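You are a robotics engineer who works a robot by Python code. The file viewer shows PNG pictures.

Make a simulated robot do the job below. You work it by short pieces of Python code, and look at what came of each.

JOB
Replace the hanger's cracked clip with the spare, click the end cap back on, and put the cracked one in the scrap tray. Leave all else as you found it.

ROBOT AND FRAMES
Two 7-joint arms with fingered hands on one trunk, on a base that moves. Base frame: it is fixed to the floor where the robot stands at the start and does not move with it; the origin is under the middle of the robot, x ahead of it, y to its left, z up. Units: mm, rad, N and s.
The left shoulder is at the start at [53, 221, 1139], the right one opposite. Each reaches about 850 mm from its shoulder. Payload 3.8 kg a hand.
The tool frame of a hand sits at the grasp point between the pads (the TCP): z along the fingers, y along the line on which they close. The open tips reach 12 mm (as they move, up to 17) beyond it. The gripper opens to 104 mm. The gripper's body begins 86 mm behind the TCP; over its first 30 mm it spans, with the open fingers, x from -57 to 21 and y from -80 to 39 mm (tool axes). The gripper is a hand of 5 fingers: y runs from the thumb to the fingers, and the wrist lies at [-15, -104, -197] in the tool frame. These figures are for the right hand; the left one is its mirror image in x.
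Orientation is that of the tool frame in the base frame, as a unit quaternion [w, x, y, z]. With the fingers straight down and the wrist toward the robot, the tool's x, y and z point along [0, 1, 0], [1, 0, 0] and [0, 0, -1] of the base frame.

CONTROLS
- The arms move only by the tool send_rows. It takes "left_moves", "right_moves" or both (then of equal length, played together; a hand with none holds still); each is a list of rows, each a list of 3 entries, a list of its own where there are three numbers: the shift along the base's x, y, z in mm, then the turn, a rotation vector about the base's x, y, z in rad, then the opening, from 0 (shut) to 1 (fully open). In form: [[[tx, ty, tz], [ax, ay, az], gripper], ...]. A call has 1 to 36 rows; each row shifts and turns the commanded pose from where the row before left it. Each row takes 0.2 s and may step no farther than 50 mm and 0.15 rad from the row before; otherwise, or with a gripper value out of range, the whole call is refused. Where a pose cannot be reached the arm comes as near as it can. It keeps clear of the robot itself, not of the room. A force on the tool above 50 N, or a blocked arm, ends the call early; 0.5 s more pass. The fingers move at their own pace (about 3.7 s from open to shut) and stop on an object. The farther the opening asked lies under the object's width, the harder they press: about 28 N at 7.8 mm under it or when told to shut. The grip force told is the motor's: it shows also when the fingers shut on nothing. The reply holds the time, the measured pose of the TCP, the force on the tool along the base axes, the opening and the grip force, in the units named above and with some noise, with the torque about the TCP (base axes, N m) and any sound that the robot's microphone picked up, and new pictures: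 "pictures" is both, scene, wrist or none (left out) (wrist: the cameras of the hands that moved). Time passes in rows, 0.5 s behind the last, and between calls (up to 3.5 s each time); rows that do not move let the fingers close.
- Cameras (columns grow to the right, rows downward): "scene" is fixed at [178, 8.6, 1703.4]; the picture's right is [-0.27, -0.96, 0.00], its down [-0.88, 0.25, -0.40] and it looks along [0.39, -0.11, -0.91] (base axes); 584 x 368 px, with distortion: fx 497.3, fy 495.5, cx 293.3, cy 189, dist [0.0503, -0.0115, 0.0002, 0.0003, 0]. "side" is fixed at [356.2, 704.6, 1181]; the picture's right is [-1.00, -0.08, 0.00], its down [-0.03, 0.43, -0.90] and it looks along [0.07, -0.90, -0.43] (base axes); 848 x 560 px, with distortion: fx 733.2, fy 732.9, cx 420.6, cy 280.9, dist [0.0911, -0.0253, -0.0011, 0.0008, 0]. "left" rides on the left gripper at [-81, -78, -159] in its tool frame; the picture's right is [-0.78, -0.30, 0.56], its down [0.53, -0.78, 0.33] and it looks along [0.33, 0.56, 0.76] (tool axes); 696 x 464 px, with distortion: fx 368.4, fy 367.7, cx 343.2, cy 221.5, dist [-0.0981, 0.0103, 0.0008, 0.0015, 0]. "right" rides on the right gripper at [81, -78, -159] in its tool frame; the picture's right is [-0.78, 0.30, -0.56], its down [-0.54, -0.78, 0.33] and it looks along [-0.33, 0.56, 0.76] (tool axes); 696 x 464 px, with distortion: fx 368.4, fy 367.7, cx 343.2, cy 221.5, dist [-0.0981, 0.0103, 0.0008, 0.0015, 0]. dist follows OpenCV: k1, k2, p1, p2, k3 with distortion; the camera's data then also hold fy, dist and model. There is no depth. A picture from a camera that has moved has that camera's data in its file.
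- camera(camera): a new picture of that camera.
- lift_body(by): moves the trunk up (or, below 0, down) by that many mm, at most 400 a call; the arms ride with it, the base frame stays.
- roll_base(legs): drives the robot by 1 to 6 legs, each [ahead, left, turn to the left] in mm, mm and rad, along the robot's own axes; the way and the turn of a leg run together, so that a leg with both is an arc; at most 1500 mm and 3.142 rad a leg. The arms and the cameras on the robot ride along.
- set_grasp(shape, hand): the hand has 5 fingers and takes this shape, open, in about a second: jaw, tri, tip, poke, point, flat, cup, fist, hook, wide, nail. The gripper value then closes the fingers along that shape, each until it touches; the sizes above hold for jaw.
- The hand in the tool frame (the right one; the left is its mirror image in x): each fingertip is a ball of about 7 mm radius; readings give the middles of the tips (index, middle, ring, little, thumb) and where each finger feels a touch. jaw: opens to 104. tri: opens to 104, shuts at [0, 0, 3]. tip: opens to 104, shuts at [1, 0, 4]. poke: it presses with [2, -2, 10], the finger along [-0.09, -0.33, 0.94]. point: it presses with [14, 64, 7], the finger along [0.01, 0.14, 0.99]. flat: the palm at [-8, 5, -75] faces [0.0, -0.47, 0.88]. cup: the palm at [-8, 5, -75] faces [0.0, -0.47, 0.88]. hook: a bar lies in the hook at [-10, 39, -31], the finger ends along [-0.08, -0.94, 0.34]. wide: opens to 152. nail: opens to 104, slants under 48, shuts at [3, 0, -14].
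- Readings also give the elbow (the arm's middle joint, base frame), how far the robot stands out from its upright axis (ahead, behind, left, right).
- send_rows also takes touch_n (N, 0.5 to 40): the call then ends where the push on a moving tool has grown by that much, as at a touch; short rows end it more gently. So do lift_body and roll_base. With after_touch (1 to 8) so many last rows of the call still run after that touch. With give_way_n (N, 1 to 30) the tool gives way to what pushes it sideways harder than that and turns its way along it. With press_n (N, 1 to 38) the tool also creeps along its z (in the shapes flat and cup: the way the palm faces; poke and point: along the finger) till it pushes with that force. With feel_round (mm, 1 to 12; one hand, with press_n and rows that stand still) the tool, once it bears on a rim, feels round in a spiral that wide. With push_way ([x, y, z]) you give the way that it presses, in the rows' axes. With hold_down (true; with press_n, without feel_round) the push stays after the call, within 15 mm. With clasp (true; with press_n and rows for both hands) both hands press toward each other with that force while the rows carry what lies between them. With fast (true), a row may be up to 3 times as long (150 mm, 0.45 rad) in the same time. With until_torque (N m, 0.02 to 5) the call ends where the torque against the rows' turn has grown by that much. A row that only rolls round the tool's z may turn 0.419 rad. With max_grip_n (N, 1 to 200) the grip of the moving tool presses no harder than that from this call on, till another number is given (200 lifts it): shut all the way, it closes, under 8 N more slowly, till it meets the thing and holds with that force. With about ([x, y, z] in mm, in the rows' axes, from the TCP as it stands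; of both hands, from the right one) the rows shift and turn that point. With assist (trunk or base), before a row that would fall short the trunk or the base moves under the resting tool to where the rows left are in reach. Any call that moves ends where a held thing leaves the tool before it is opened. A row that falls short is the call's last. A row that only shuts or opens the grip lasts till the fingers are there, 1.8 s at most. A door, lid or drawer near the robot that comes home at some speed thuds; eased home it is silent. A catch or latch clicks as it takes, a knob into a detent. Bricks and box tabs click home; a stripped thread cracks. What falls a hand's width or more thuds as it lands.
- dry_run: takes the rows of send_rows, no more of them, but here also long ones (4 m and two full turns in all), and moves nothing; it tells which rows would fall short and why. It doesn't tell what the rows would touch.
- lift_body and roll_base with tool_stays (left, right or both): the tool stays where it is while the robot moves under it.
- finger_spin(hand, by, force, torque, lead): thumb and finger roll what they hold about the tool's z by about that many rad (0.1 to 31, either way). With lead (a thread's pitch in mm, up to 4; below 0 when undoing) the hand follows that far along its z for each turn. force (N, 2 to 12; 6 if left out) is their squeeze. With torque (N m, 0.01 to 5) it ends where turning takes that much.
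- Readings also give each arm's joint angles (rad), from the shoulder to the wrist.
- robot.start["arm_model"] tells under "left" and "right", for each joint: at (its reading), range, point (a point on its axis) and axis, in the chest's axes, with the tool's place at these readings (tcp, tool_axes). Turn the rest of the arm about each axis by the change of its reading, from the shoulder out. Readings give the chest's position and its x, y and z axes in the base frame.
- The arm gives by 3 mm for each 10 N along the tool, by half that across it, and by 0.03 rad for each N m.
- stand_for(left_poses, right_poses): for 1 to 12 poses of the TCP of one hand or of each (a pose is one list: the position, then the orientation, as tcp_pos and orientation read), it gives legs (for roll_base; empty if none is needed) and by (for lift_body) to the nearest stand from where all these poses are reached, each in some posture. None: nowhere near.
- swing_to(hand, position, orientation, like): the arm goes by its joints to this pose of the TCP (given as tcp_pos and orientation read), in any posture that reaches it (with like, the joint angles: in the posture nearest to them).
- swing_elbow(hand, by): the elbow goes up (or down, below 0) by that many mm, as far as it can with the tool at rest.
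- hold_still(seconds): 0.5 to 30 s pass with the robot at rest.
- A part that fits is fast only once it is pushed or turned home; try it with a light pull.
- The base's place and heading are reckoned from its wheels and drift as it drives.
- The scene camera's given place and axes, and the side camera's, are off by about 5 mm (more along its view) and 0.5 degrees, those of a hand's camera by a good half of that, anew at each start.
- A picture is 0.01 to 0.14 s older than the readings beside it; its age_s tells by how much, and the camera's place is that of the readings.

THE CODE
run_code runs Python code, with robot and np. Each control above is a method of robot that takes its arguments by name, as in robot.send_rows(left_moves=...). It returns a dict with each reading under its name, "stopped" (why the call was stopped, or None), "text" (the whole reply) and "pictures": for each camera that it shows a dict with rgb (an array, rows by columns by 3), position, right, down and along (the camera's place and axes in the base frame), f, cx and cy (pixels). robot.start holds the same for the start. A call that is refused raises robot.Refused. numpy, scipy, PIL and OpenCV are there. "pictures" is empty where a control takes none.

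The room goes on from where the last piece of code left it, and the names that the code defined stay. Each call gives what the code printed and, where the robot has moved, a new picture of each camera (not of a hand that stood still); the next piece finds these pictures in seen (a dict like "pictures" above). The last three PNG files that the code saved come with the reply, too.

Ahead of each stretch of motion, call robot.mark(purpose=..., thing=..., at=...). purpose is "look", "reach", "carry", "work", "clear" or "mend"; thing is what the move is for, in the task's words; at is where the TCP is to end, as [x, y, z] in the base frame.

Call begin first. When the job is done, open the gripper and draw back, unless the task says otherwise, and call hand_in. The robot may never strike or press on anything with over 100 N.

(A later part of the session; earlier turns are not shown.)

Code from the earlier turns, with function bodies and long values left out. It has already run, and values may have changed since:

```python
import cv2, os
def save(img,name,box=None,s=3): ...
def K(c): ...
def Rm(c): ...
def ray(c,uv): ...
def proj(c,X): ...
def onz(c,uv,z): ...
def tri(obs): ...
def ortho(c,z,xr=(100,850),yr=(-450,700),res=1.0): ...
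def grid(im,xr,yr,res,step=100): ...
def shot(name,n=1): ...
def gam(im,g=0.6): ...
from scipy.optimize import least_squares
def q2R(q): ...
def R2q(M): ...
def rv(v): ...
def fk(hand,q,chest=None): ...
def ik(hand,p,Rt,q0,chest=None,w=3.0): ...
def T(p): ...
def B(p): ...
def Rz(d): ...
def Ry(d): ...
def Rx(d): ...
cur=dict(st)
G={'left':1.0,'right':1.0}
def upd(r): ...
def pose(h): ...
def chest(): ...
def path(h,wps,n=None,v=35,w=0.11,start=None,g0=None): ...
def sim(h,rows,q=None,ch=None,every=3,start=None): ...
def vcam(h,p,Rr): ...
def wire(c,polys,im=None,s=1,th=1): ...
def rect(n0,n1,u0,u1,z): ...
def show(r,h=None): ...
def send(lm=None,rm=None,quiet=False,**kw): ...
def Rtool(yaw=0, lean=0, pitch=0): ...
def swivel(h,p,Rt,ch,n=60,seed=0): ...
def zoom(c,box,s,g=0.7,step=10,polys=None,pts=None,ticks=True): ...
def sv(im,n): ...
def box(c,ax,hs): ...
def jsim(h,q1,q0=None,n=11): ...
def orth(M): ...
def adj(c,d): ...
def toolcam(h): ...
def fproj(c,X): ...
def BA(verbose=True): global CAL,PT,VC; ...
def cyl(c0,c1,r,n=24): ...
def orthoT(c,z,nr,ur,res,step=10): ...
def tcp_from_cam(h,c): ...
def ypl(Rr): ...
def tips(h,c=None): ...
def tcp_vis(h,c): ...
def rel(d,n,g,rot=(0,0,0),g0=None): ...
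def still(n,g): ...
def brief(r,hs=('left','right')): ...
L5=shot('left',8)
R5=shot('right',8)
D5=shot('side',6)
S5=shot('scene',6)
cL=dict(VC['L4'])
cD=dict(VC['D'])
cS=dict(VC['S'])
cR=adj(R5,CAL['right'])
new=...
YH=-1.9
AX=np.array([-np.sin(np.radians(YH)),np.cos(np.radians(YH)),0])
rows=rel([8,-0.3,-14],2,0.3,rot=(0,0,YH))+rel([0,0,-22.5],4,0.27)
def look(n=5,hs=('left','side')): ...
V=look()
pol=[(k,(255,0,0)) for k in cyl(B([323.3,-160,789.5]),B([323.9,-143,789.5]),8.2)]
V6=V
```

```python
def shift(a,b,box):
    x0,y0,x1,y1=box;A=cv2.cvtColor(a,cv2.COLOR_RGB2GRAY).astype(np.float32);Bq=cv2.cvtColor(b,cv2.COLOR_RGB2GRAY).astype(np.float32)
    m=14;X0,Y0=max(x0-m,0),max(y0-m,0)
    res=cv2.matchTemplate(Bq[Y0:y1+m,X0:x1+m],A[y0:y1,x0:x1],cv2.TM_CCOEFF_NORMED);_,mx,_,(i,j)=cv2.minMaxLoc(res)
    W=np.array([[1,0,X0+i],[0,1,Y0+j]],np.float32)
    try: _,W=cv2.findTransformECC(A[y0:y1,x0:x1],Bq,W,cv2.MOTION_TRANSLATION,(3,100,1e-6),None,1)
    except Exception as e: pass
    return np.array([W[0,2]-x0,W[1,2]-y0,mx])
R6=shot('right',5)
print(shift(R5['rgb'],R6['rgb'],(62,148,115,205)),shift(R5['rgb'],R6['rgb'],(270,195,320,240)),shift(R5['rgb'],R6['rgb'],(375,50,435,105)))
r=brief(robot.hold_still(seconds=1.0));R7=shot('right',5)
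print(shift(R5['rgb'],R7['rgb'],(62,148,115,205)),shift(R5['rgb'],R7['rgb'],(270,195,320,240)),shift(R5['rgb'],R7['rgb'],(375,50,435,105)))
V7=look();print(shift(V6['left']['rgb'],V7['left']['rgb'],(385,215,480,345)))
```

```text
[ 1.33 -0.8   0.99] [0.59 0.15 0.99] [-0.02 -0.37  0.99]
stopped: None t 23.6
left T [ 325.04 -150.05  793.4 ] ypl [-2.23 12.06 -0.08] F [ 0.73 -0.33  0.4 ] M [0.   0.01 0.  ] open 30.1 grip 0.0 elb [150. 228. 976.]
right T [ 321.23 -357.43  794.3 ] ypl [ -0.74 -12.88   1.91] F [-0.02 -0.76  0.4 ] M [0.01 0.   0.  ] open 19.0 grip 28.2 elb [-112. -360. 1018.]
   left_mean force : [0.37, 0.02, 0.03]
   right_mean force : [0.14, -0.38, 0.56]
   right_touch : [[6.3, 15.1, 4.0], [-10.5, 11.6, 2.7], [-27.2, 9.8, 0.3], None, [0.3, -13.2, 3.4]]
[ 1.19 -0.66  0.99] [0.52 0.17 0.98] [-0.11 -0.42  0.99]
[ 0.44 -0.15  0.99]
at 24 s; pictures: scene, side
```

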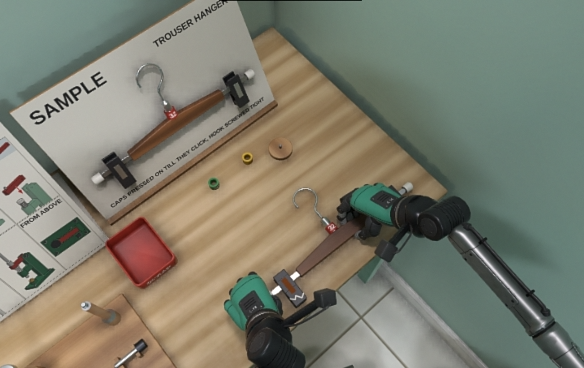

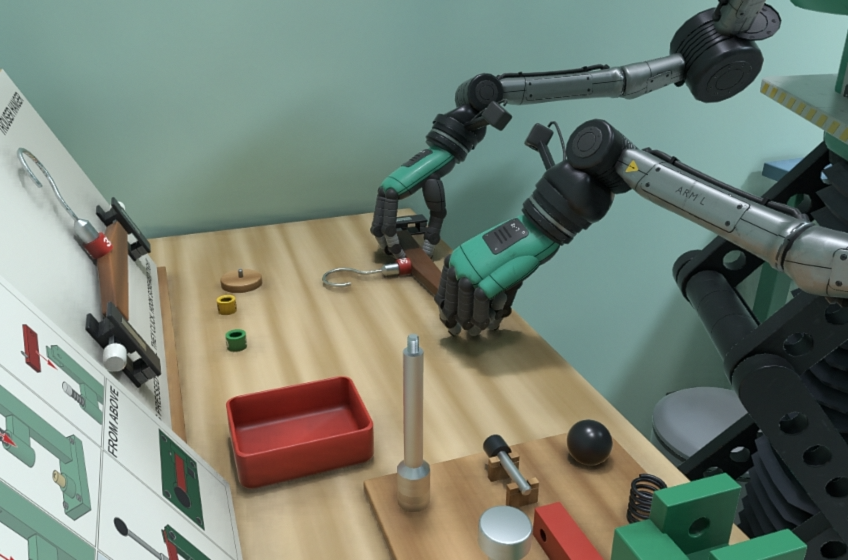

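```python
rows=rel([1.2,-0.7,-0.3],1,0.2)+still(3,0.0)
r=brief(send(lm=rows,quiet=True));print(T(tips('left')))
V8=look(6,('left','side','right'))
sv(np.hstack([zoom(V8['left'],(300,225,420,365),6,pts=tips('left')),zoom(V8['side'],(430,270,530,354),10,pts=tips('left'))]),'a')
print(shift(V7['left']['rgb'],V8['left']['rgb'],(385,215,480,345)),shift(R7['rgb'],V8['right']['rgb'],(62,148,115,205)))
```

```text
stopped: None t 25.8
left T [ 326.92 -151.47  796.1 ] ypl [-2.16 12.2   0.14] F [-0.8  -0.07  3.4 ] M [ 0.01 -0.    0.03] open 9.1 grip 27.7 elb [150. 228. 976.]
right T [ 321.09 -357.26  794.3 ] ypl [ -0.76 -12.91   1.75] F [ 1.03 -0.15  1.3 ] M [-0.02 -0.02 -0.07] open 19.0 grip 27.8 elb [-112. -360. 1018.]
   left_mean force : [-0.42, -0.46, 2.91]
   left_touch : [[-1.2, 8.0, 5.4], None, None, None, [-0.2, -7.0, 4.2]]
   right_mean force : [0.05, -0.15, 0.78]
   right_touch : [[7.3, 15.4, 3.9], [-10.4, 12.1, 3.1], [-26.7, 9.9, 1.0], None, [0.5, -13.0, 3.2]]
[[ 337.73 -154.29  792.04]
 [ 324.15 -131.21  848.11]
 [ 321.68 -113.96  851.66]
 [ 321.63 -101.48  856.33]
 [ 315.19 -152.21  794.38]]
[-1.67  1.99  0.99] [ 0.71 -0.46  0.99]
at 26 s; pictures: scene, left, side, a.png
```

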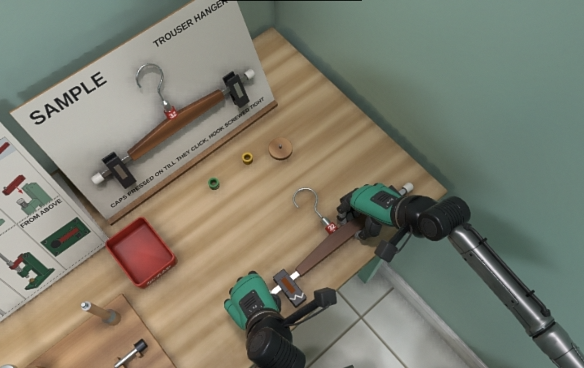

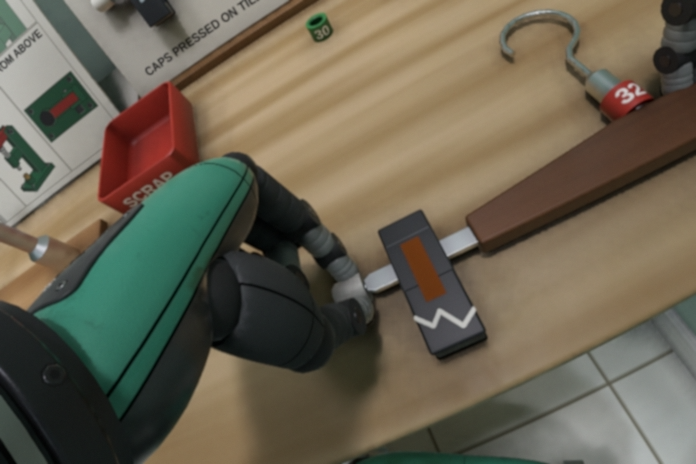

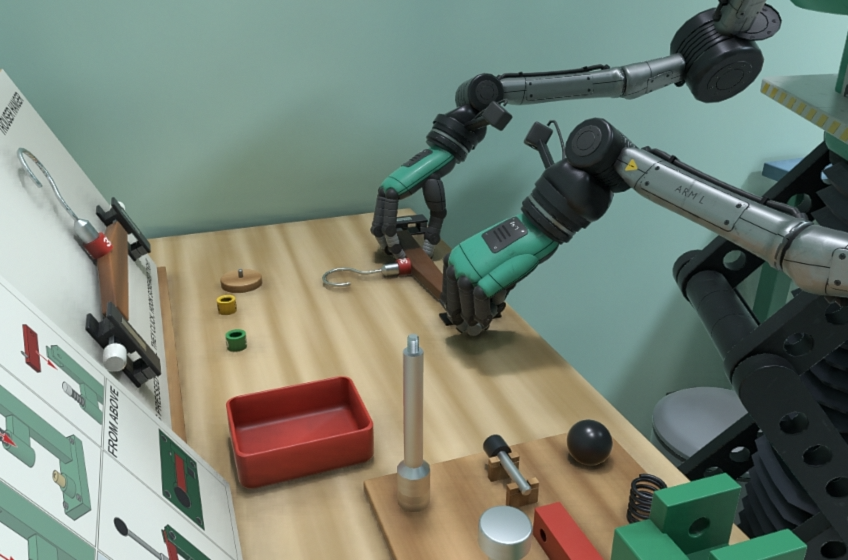

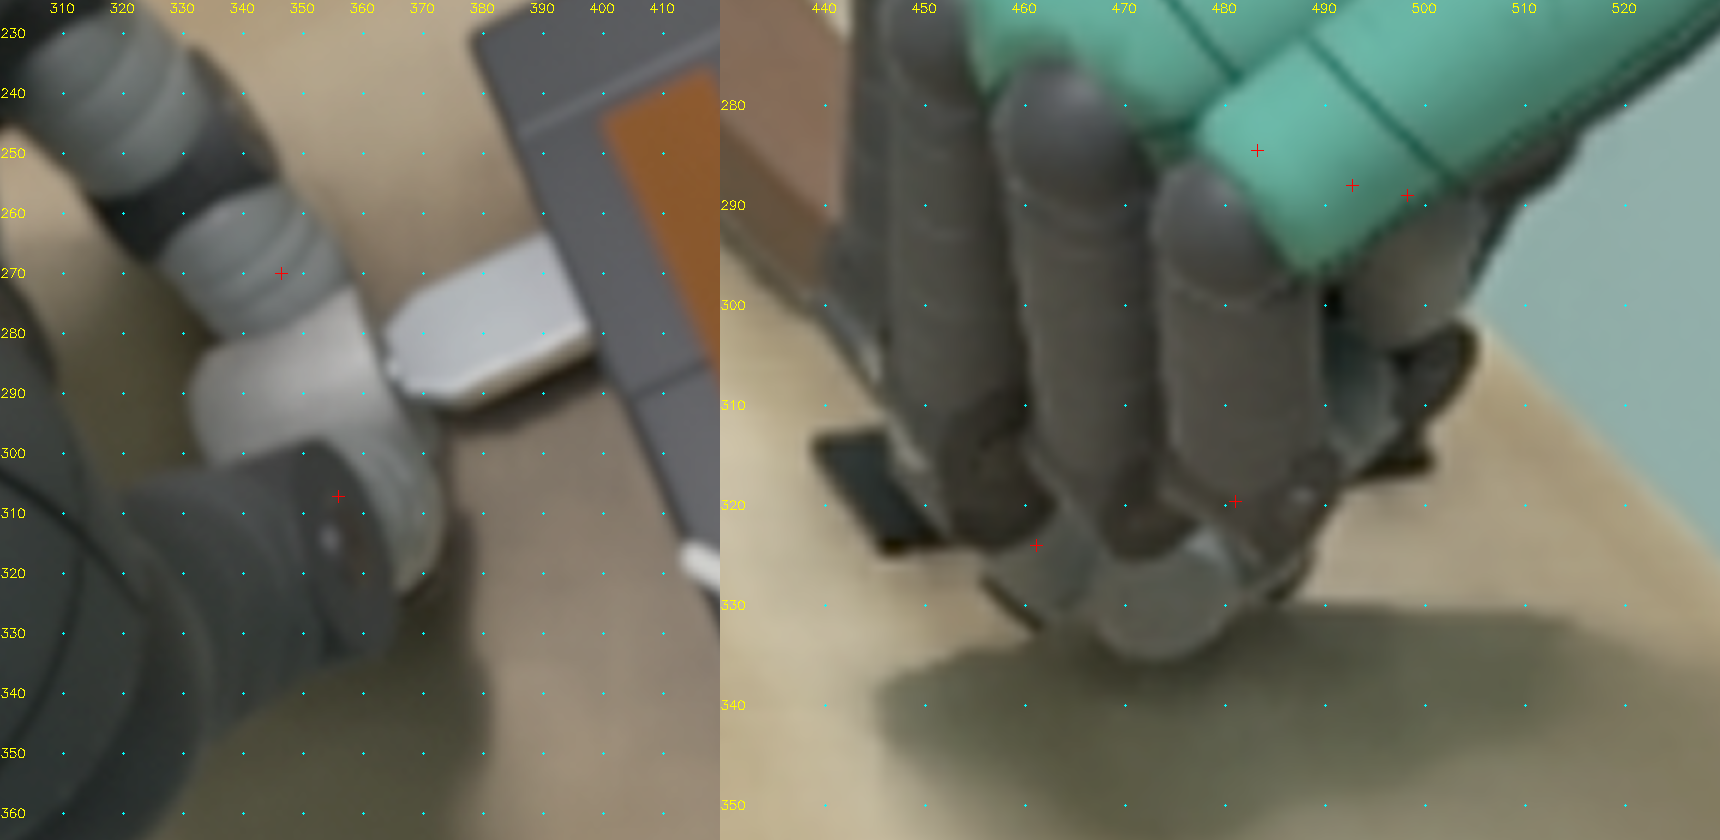

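```python
print(r['text'])
def campose_delta(c0,rgb1,pts3,half=14):
    uv0=proj(c0,pts3);obs=[];X=[]
    for P3,(u,v) in zip(pts3,uv0):
        u_,v_=int(round(u)),int(round(v))
        if u_<half or v_<half or u_>c0['rgb'].shape[1]-half or v_>c0['rgb'].shape[0]-half: continue
        s=shift(c0['rgb'],rgb1,(u_-half,v_-half,u_+half,v_+half))
        if s[2]>0.85: obs.append([u+s[0],v+s[1]]);X.append(P3)
    def f(d): 
        c=adj(c0,d);return np.r_[np.concatenate([fproj(c,x)-o for x,o in zip(X,obs)])/0.15,d[3:]/0.004]
    s=least_squares(f,np.zeros(6),x_scale=[1,1,1,.002,.002,.002]);c=adj(c0,s.x);c['rgb']=rgb1;return c,len(X),np.std(s.fun)*.15
c0=V7['left']
stat=np.array([onz(c0,p,z) for p,z in[((319,25),788),((168,82),815),((196,150),781),((100,197),815),((140,190),800),((40,246),818),((152,68),800),((103,220),788)]])
c1,n,e=campose_delta(c0,V8['left']['rgb'],stat);print(n,e,T(tcp_vis('left',c1)[0]-tcp_vis('left',c0)[0]))
for V_ in(V6,V7,V8): print(T(tcp_vis('left',V_['left'])[0]))
print(shift(V7['side']['rgb'],V8['side']['rgb'],(480,215,530,255)))
```

```text
time_s: 25.8
left_tcp_pos: [360.3, -1.0, 796.1]
left_orientation: [0.089, 0.552, 0.827, -0.058]
left_contact_force: [-0.7, -0.4, 3.4]
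left_mean force: [-0.42, -0.46, 2.91]
left_wrist_torque: [0.01, 0.0, 0.03]
left_opening: 9.1
left_grasp_force: 27.7
left_shape: tip
left_fingertips: [[-1.5, 10.9, 4.5], [8.7, -3.4, -55.1], [24.7, -6.5, -62.2], [35.9, -7.0, -69.4], [-0.8, -11.7, 1.9]]
left_touch: [[-1.2, 8.0, 5.4], -, -, -, [-0.2, -7.0, 4.2]]
left_joint angles: [0.038, 0.25, -0.89, 1.885, -0.433, -1.349, 1.422]
left_elbow: [41.3, 270.3, 975.5]
right_tcp_pos: [441.0, -190.4, 794.3]
right_orientation: [-0.086, 0.543, 0.832, 0.074]
right_contact_force: [1.0, 0.3, 1.3]
right_mean force: [0.05, -0.15, 0.78]
right_wrist_torque: [-0.01, -0.03, -0.07]
right_opening: 19.0
right_grasp_force: 27.8
right_shape: jaw
right_fingertips: [[6.0, 18.6, 4.4], [-10.3, 17.4, 2.5], [-27.4, 14.4, 0.1], [-42.9, 14.6, -12.1], [0.5, -17.6, 2.2]]
right_touch: [[7.3, 15.4, 3.9], [-10.4, 12.1, 3.1], [-26.7, 9.9, 1.0], -, [0.5, -13.0, 3.2]]
right_joint angles: [0.033, 0.586, -0.286, 1.717, 0.866, -0.881, -0.133]
right_elbow: [48.8, -373.8, 1017.9]
left joints allow a turn about the tool's z of: [1.571, -0.698]
trunk travel left (down, up): [-337.0, 119.0]
robot x, y, heading: [3.2, 1.0, -0.005]
stands out: [503.0, 371.0, 350.0, 451.0]
chest position: [-19.9, 0.2, 1267.1]
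chest axes: [[0.9993, 0.0, -0.0386], [0.0, 1.0, 0.0001], [0.0386, -0.0001, 0.9993]]
8 0.34866342969357217 [ 0.23 -0.38  0.84]
[ 324.9  -150.55  794.68]
[ 324.86 -150.39  794.79]
[ 324.78 -151.66  796.37]
[-0.72 -1.35  0.97]
at 26 s; pictures: none, as the robot has not moved
```

```python
YH=-2.4;AX=np.array([-np.sin(np.radians(YH)),np.cos(np.radians(YH)),0])
def lin(d,n,g): return [[(B(d)/n).tolist(),[0,0,0],g] for i in range(n)]
robot.mark(purpose='work',thing='pull the end cap off',at=B(np.array([326,-151.4,795])+AX*22).tolist())
r=brief(send(lm=lin(AX*1+[0,0,0.6],1,0)+lin(AX*12,8,0)+lin(AX*9,3,0),touch_n=16,quiet=True));print(T(tips('left')))
V9=look(6,('left','side','right'))
sv(np.hstack([zoom(V9['left'],(310,215,470,355),6),zoom(V9['side'],(430,270,530,354),10)]),'a')
print(shift(V8['right']['rgb'],V9['right']['rgb'],(62,148,115,205)))
```

```text
stopped: None t 28.6
left T [ 326.84 -129.86  794.6 ] ypl [-2.23 12.06 -0.08] F [ 0.5  -0.34  0.  ] M [ 0.03 -0.01 -0.01] open 11.2 grip 12.6 elb [146. 250. 980.]
right T [ 321.18 -357.3   794.3 ] ypl [ -0.84 -12.87   1.9 ] F [-0.93 -0.34  0.9 ] M [ 0.   -0.01  0.  ] open 19.0 grip 27.7 elb [-112. -360. 1018.]
   left_touch : [[-0.4, 6.7, 5.0], None, None, None, [0.7, -8.3, 3.5]]
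   right_touch : [[7.1, 13.7, 3.9], [-9.7, 12.0, 3.4], [-27.1, 10.2, 0.0], None, [0.3, -13.5, 2.7]]
   heard : pop
[[ 337.51 -133.38  791.57]
 [ 325.29 -110.12  850.73]
 [ 326.01  -91.91  853.69]
 [ 323.23  -78.73  856.43]
 [ 314.37 -128.84  792.77]]
[-3.33  4.    0.98]
at 29 s; pictures: scene, left, side, a.png
```

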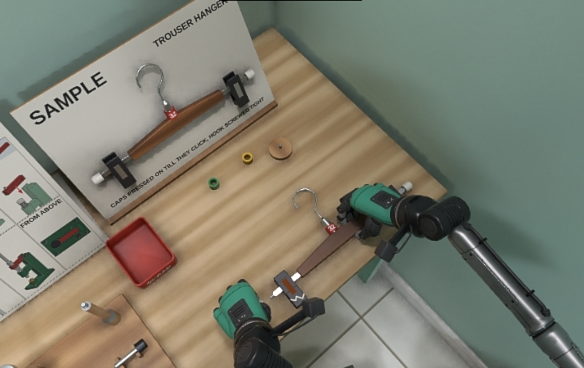

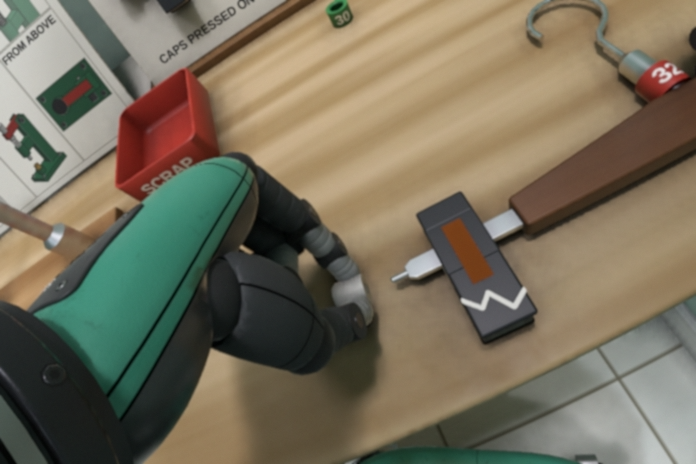

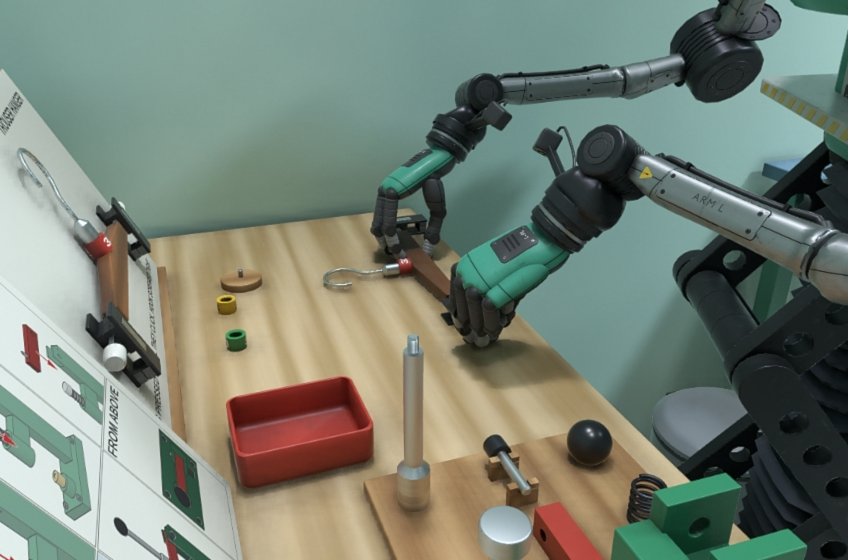

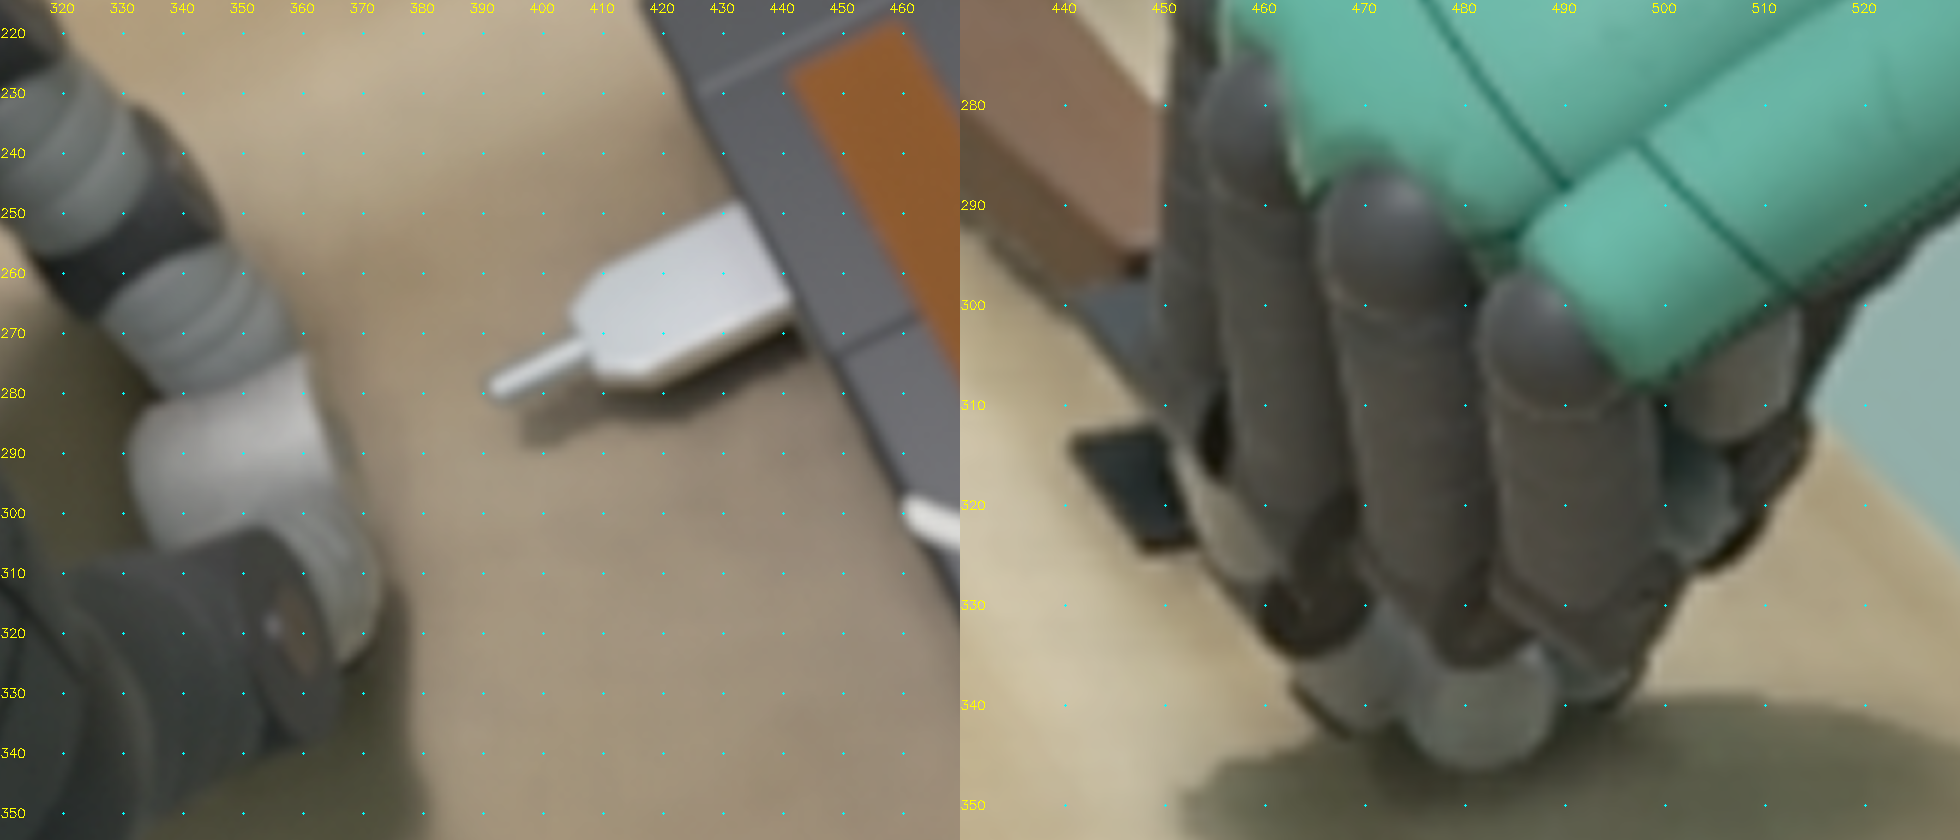

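```python
robot.mark(purpose='carry',thing='the end cap, to lay it aside',at=B([417,-128,793]).tolist())
p0,R0_=pose('left')
lm=path('left',[(p0+B([20,2,9]),None,0),(p0+B([70,2,9]),None,0),(p0+B([90,2,2]),None,0)],v=18)
r=brief(send(lm=lm,quiet=True),('left',))
if r['stopped'] is None:
    r=brief(send(lm=lin([0,0,-7],10,0),touch_n=1.8,quiet=True),('left',))
V10=look(4)
sv(np.hstack([zoom(V10['left'],(300,225,420,365),6),zoom(V10['side'],(350,290,450,374),10)]),'a')
```

```text
stopped: None t 30.5
left T [ 416.35 -126.23  796.5 ] ypl [-2.23 12.06 -0.08] F [-0.39  0.84 -0.1 ] M [-0.01  0.   -0.03] open 11.5 grip 12.7 elb [192. 238. 985.]
   left_touch : [[-1.1, 7.4, 5.1], None, None, None, [-0.4, -8.1, 3.9]]
   right_touch : [[6.6, 14.5, 4.0], [-9.9, 11.8, 3.2], [-27.4, 11.7, 1.5], None, [0.1, -14.1, 2.7]]
stopped: stopped in row 8 (left hand): the force on the tool changed by as much as was asked; the commanded pose now lies on the row's line, as far along as the tool got t 32.7
left T [ 417.94 -127.07  794.  ] ypl [-2.24 12.16 -0.02] F [ 0.68 -0.2   1.7 ] M [-0.01 -0.02  0.  ] open 11.4 grip 15.5 elb [189. 236. 984.]
   left_touch : [[-4.1, 6.7, 4.1], None, None, None, [0.1, -8.0, 4.2]]
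   right_touch : [[6.2, 14.2, 4.3], [-10.8, 12.2, 3.1], [-27.4, 10.6, 0.2], None, [-0.3, -14.2, 3.4]]
   stopped in row 8 (left hand) : the force on the tool changed by as much as was asked; the commanded pose now lies on the row's line, as far along as the tool got
at 33 s; pictures: scene, left, side, a.png
```

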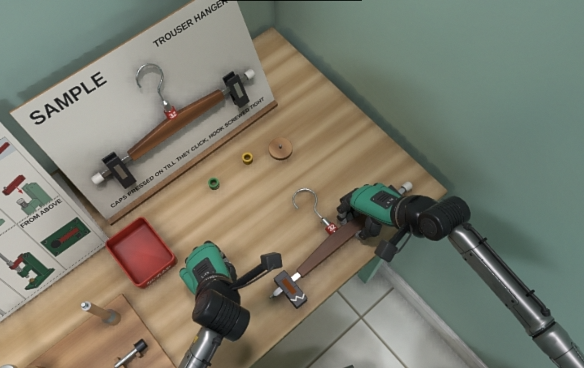

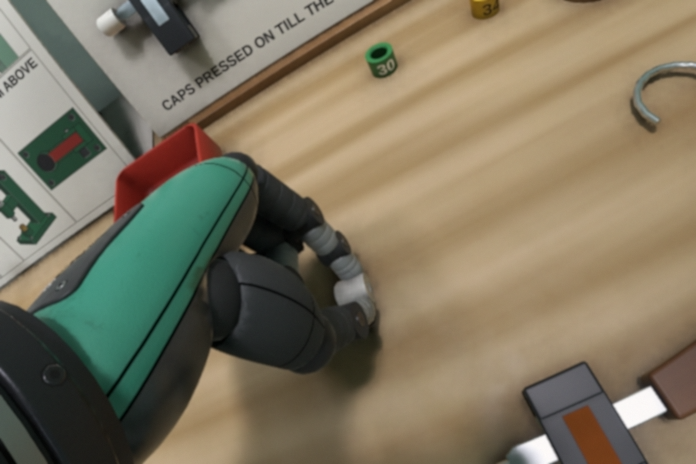

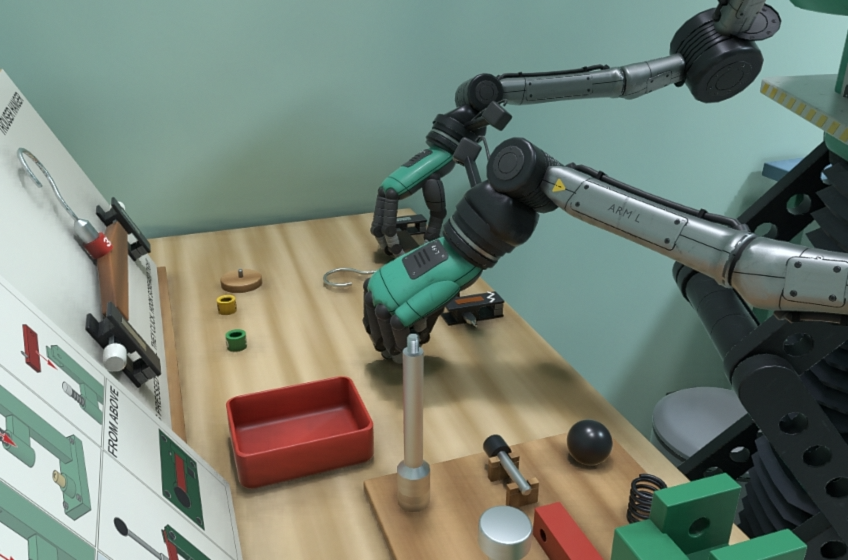

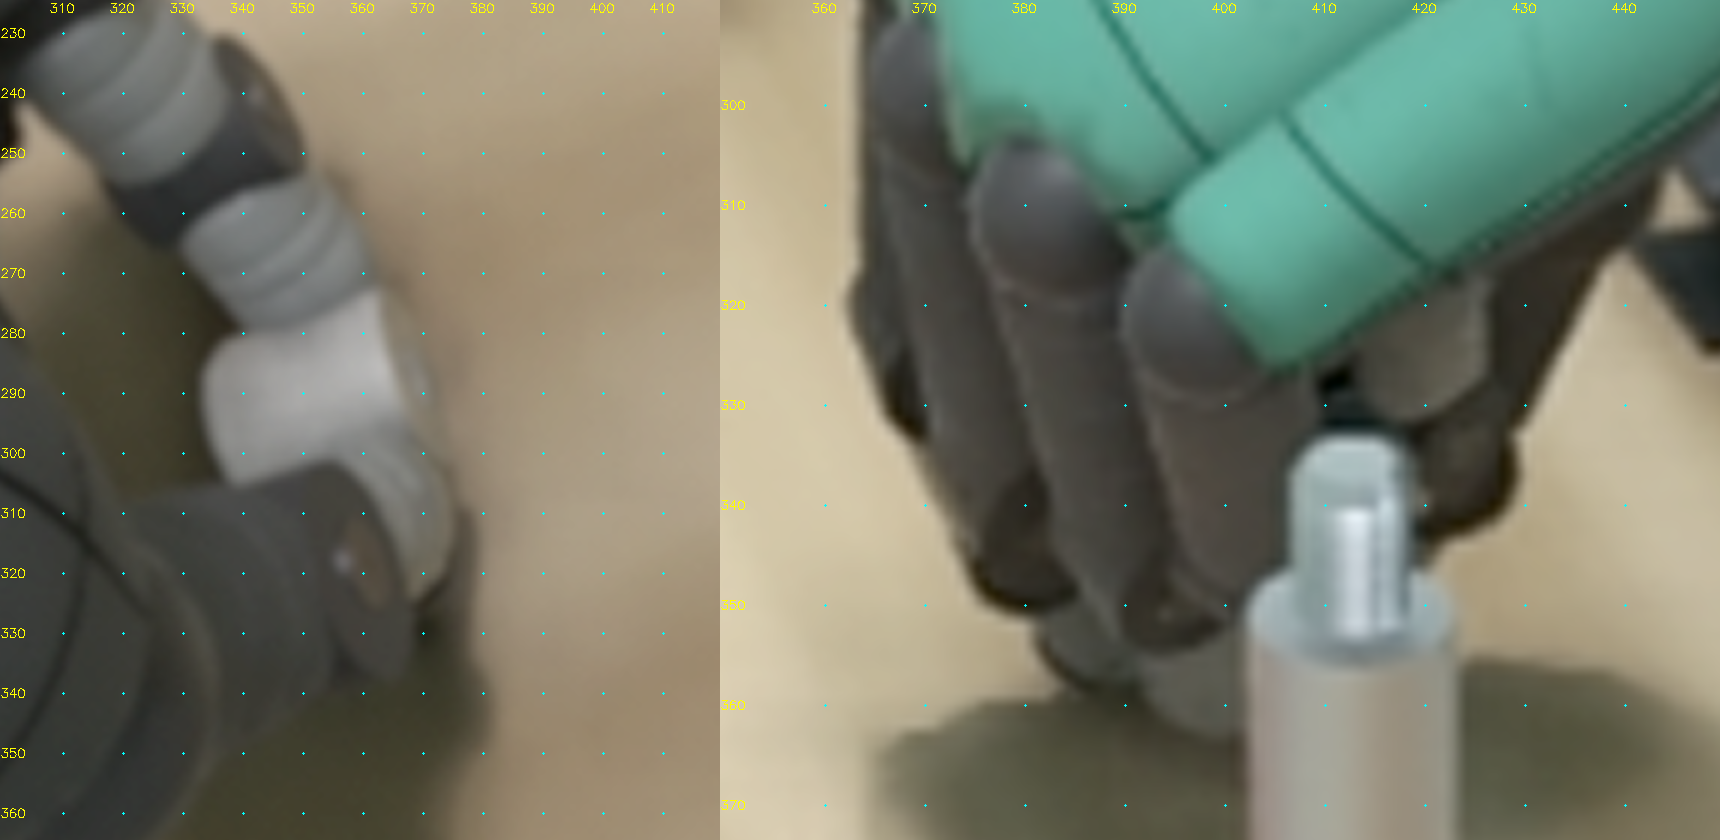

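```python
robot.mark(purpose='clear',thing='the end cap',at=pose('left')[0].tolist())
r=brief(send(lm=still(1,.125)+still(1,.16)+still(1,.195)+still(1,.23)+still(2,.27),quiet=True),('left',))
V11=look(4);print(T(tips('left')))
sv(np.hstack([zoom(V11['left'],(300,225,420,365),6,pts=tips('left')),zoom(V11['side'],(350,290,450,374),10)]),'a')
```

```text
stopped: None t 34.9
left T [ 417.99 -127.2   793.7 ] ypl [-2.24 12.16 -0.02] F [-0.24 -0.99 -0.1 ] M [ 0.   -0.01  0.05] open 28.1 grip 0.1 elb [189. 236. 984.]
   left_mean force : [0.01, -0.14, 0.33]
   right_mean force : [-0.09, -0.2, 0.16]
   right_touch : [[6.1, 14.1, 3.8], [-10.1, 11.9, 1.9], [-27.2, 9.8, 0.3], None, [-0.4, -13.8, 3.4]]
[[ 439.42 -129.48  789.4 ]
 [ 415.42 -108.83  838.56]
 [ 412.03  -90.55  843.45]
 [ 411.21  -78.2   846.94]
 [ 396.17 -127.32  791.56]]
at 35 s; pictures: scene, left, side, a.png
```

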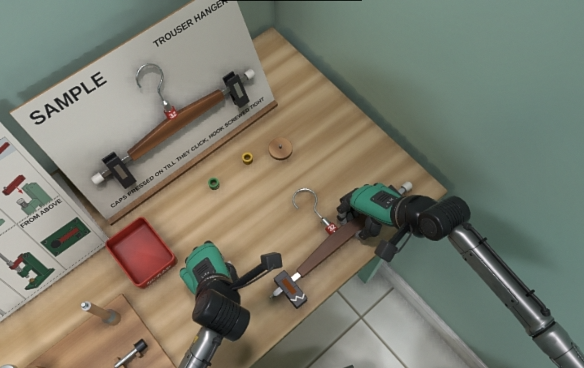

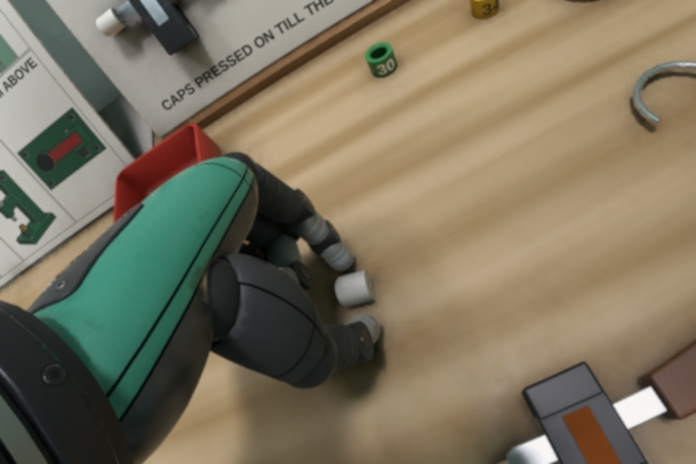

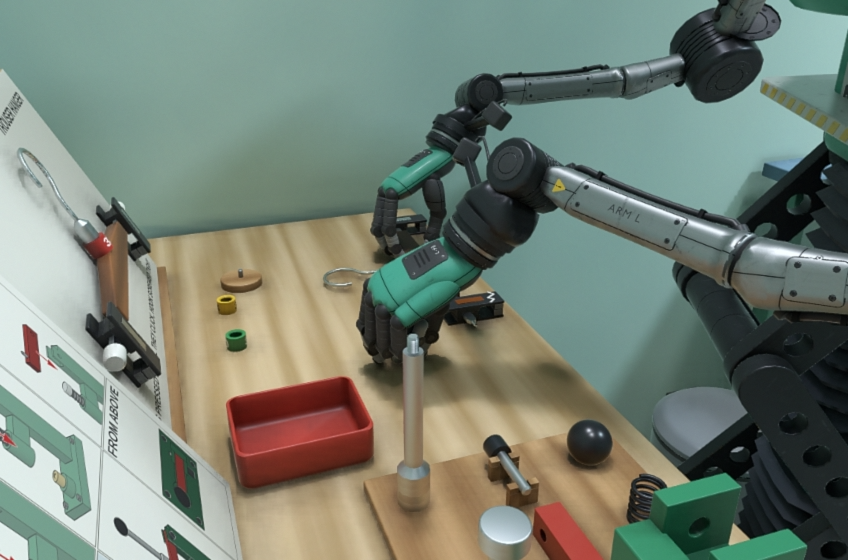

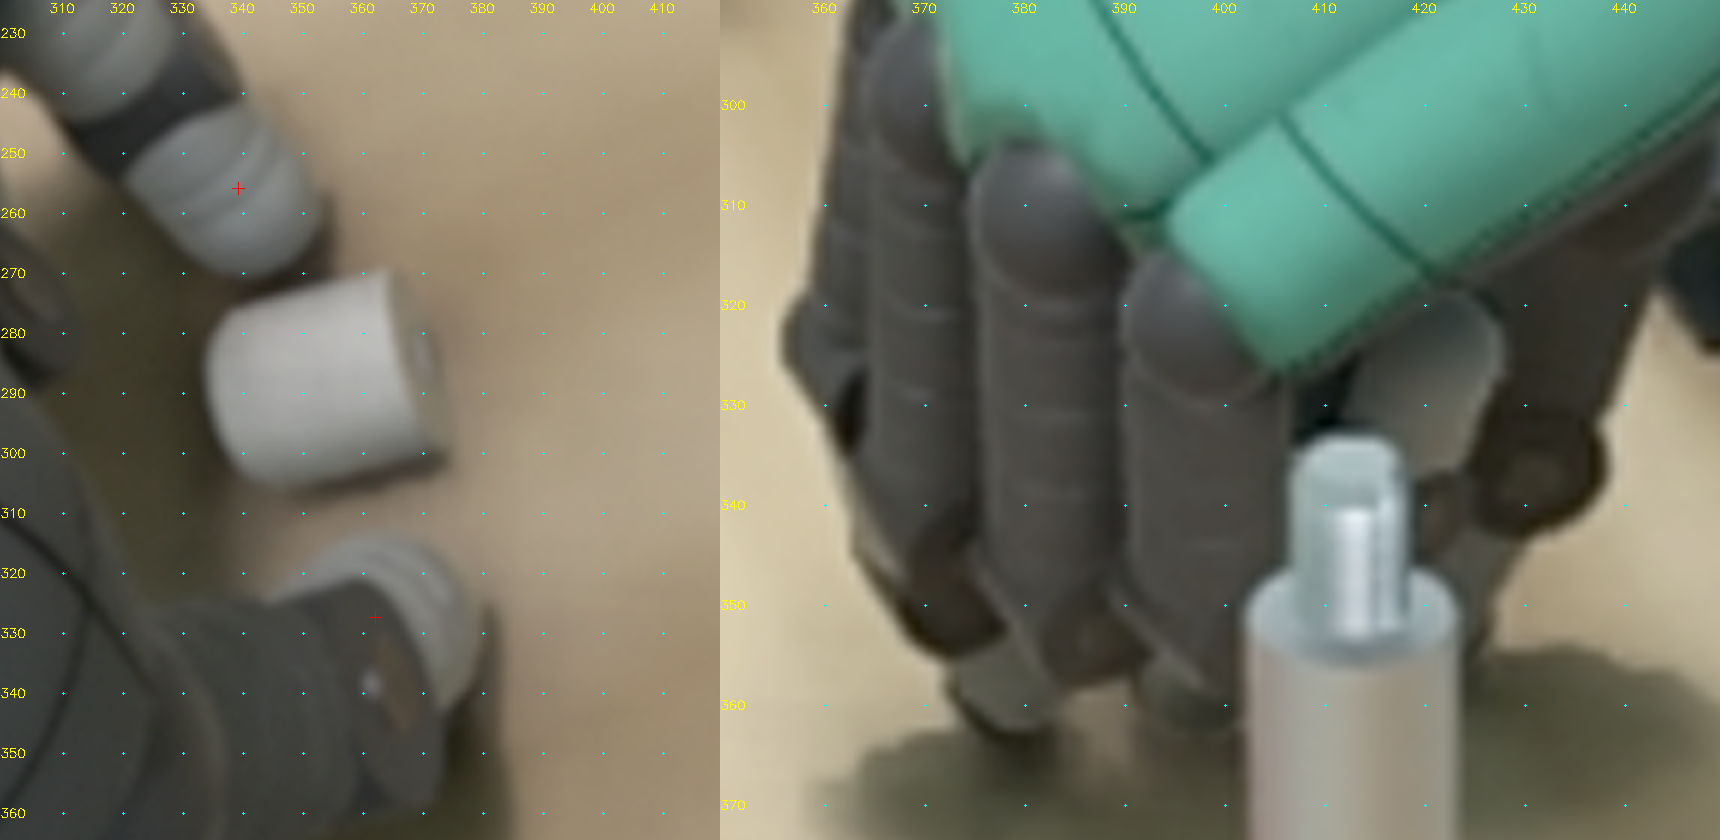

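```python
V12=look(4,('left','scene','side'));print(shift(V11['left']['rgb'],V12['left']['rgb'],(333,272,376,308)))
sv(orthoT(V12['scene'],980,(150,400),(-400,-100),0.3,20),'a')
sv(zoom(V12['side'],(440,80,530,190),8),'b')
c=V9['left']
sv(zoom(c,(380,180,550,355),6),'c')
```

```text
[ 0. -0.  1.]
at 35 s; pictures: a.png, b.png, c.png
```

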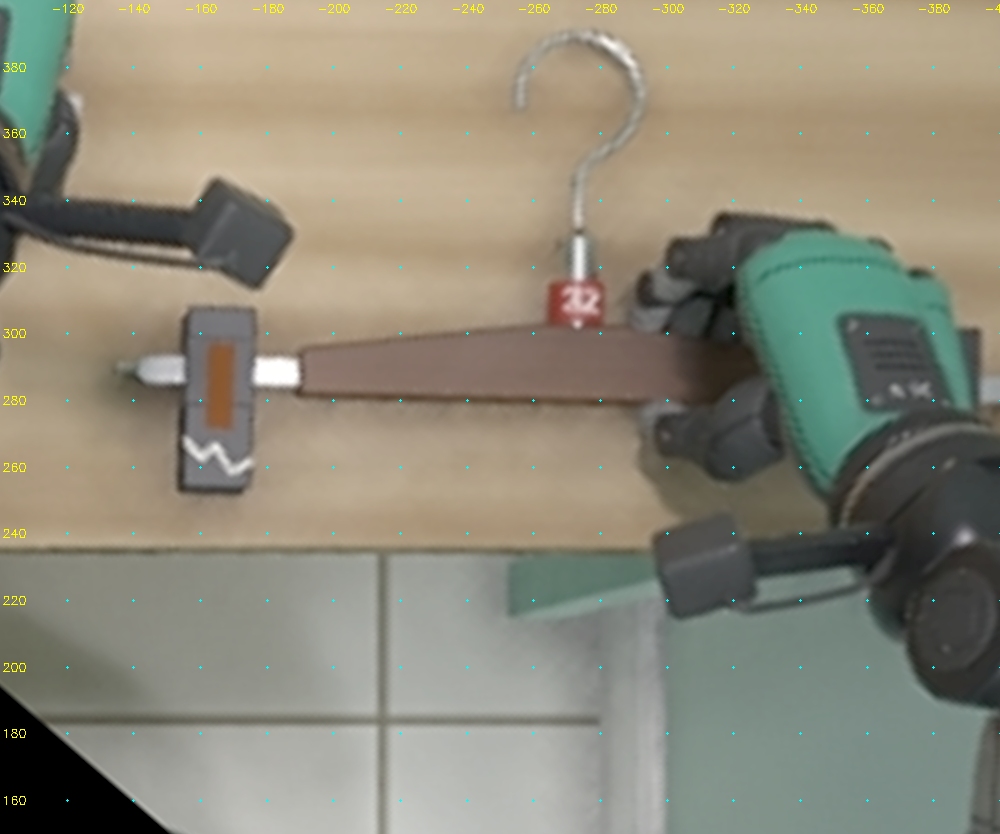

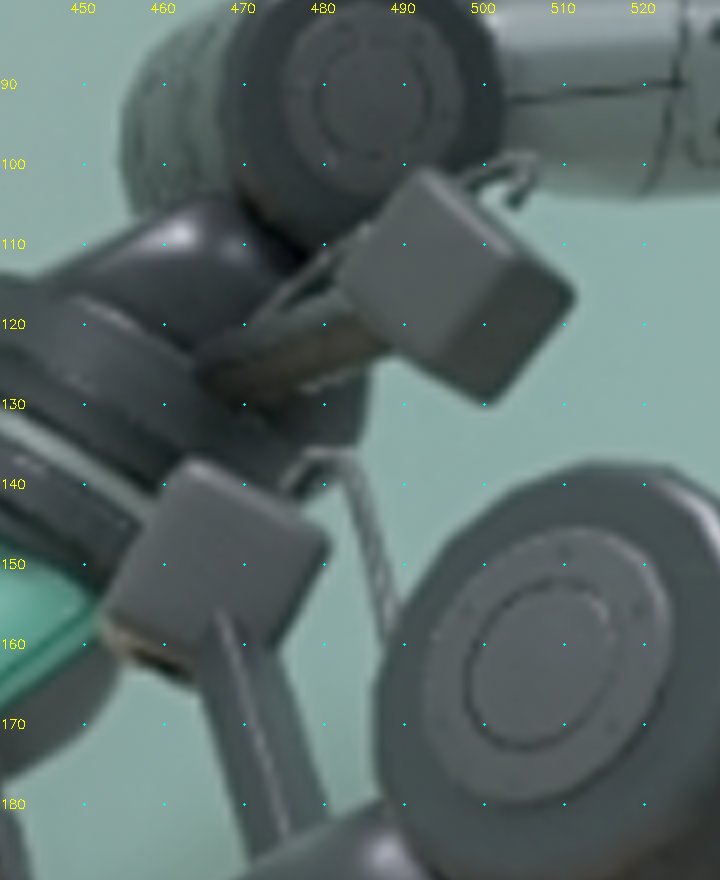

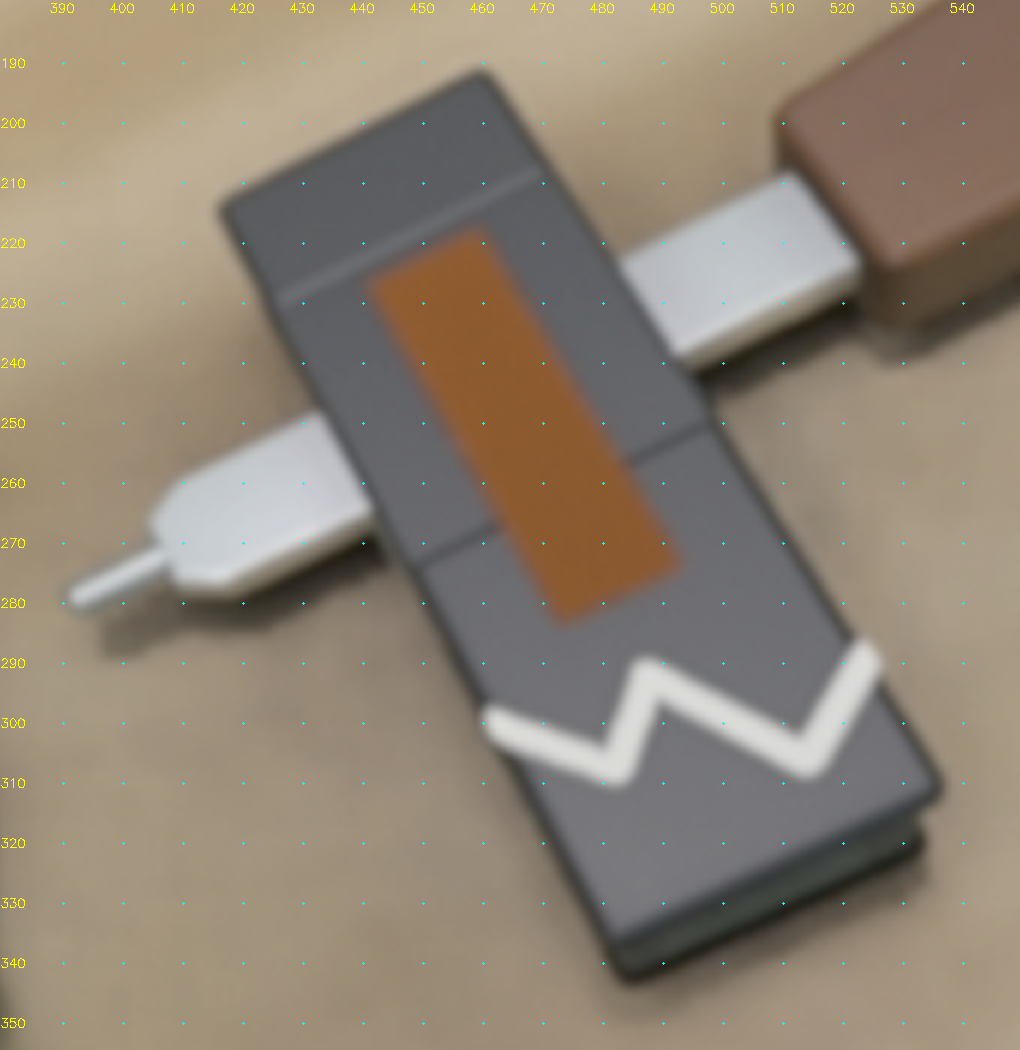

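```python
c=V9['left']
cs=np.array([T(onz(c,p,799.7)) for p in[(460.3,190.2),(415.5,214),(481.8,335.5),(537.3,309.5)]]);print(cs,cs.mean(0))
print('stud',T(onz(c,(390.5,279.8),789.7)),T(onz(c,(407.3,272.3),789.7)),'tcp',T(tcp_vis('left',c)[0]))
def onu(c,uv,u):
    o,d=ray(c,uv);o,d=T(o),T(d);return o+d*(u-o[1])/d[1]
print('knuckles',onu(V9['side'],(494,337),-83),onu(V9['side'],(480,336),-98),onu(V9['side'],(464,335),-114))
CAPP=pose('left')
RK=Rtool(-1.8,17,3);pK=B([cs.mean(0)[0],cs.mean(0)[1]-2.5,832])
robot.mark(purpose='reach',thing='the cracked clip',at=(pK+[0,0,-38]).tolist())
p0=pose('left')[0]
lm=path('left',[(p0+[0,0,22],None,0.3),(B([370,-158,838]),Rtool(-2,15,1.5),0.6),(pK,RK,0.85)],v=16)
r=brief(send(lm=lm,quiet=True),('left',))
r=brief(robot.set_grasp(shape='tri',hand='left'),('left',));G['left']=1.0;print(cur['left_fingertips']);print(T(tips('left')))
V13=look(6,('left','side','right'))
sv(zoom(V13['left'],(270,170,480,430),4,pts=tips('left')),'a')
```

```text
[[ 344.07 -204.04  799.7 ]
 [ 344.34 -178.58  799.7 ]
 [ 277.25 -177.34  799.7 ]
 [ 276.63 -202.38  799.7 ]] [ 310.57 -190.58  799.7 ]
stud [ 322.85 -151.27  789.7 ] [ 322.27 -160.69  789.7 ] tcp [ 326.66 -129.08  794.17]
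knuckles [333.04 -83.   813.8 ] [341.28 -98.   808.42] [ 351.86 -114.    802.99]
stopped: None t 37.8
left T [ 308.65 -192.38  831.6 ] ypl [-1.75 16.99  2.71] F [0.3  0.41 0.2 ] M [-0.03 -0.01  0.01] open 92.4 grip 0.1 elb [141. 202. 971.]
   right_touch : [[6.2, 13.6, 5.0], [-12.3, 12.2, 4.9], [-26.3, 10.2, 0.0], None, [-0.1, -13.9, 2.9]]
stopped: None t 38.7
left T [ 309.19 -192.4   831.3 ] ypl [-1.75 16.99  2.71] F [ 0.6   0.82 -0.9 ] M [ 0.05 -0.01  0.  ] open 93.6 grip 0.1 elb [141. 202. 971.]
   right_touch : [[6.3, 13.9, 4.2], [-12.8, 12.2, 5.4], [-25.7, 10.6, 0.6], None, [-1.0, -13.9, 2.2]]
[[-7.2, 54.5, 3.9], [8.7, 53.5, 4.3], [25.1, -7.4, -56.3], [36.3, -8.4, -61.6], [-0.1, -59.2, 0.9]]
[[ 363.57 -201.33  832.15]
 [ 363.05 -186.24  827.07]
 [ 300.36 -151.78  877.41]
 [ 299.49 -139.51  879.16]
 [ 250.09 -191.78  827.79]]
at 41 s; pictures: scene, left, side, a.png
```

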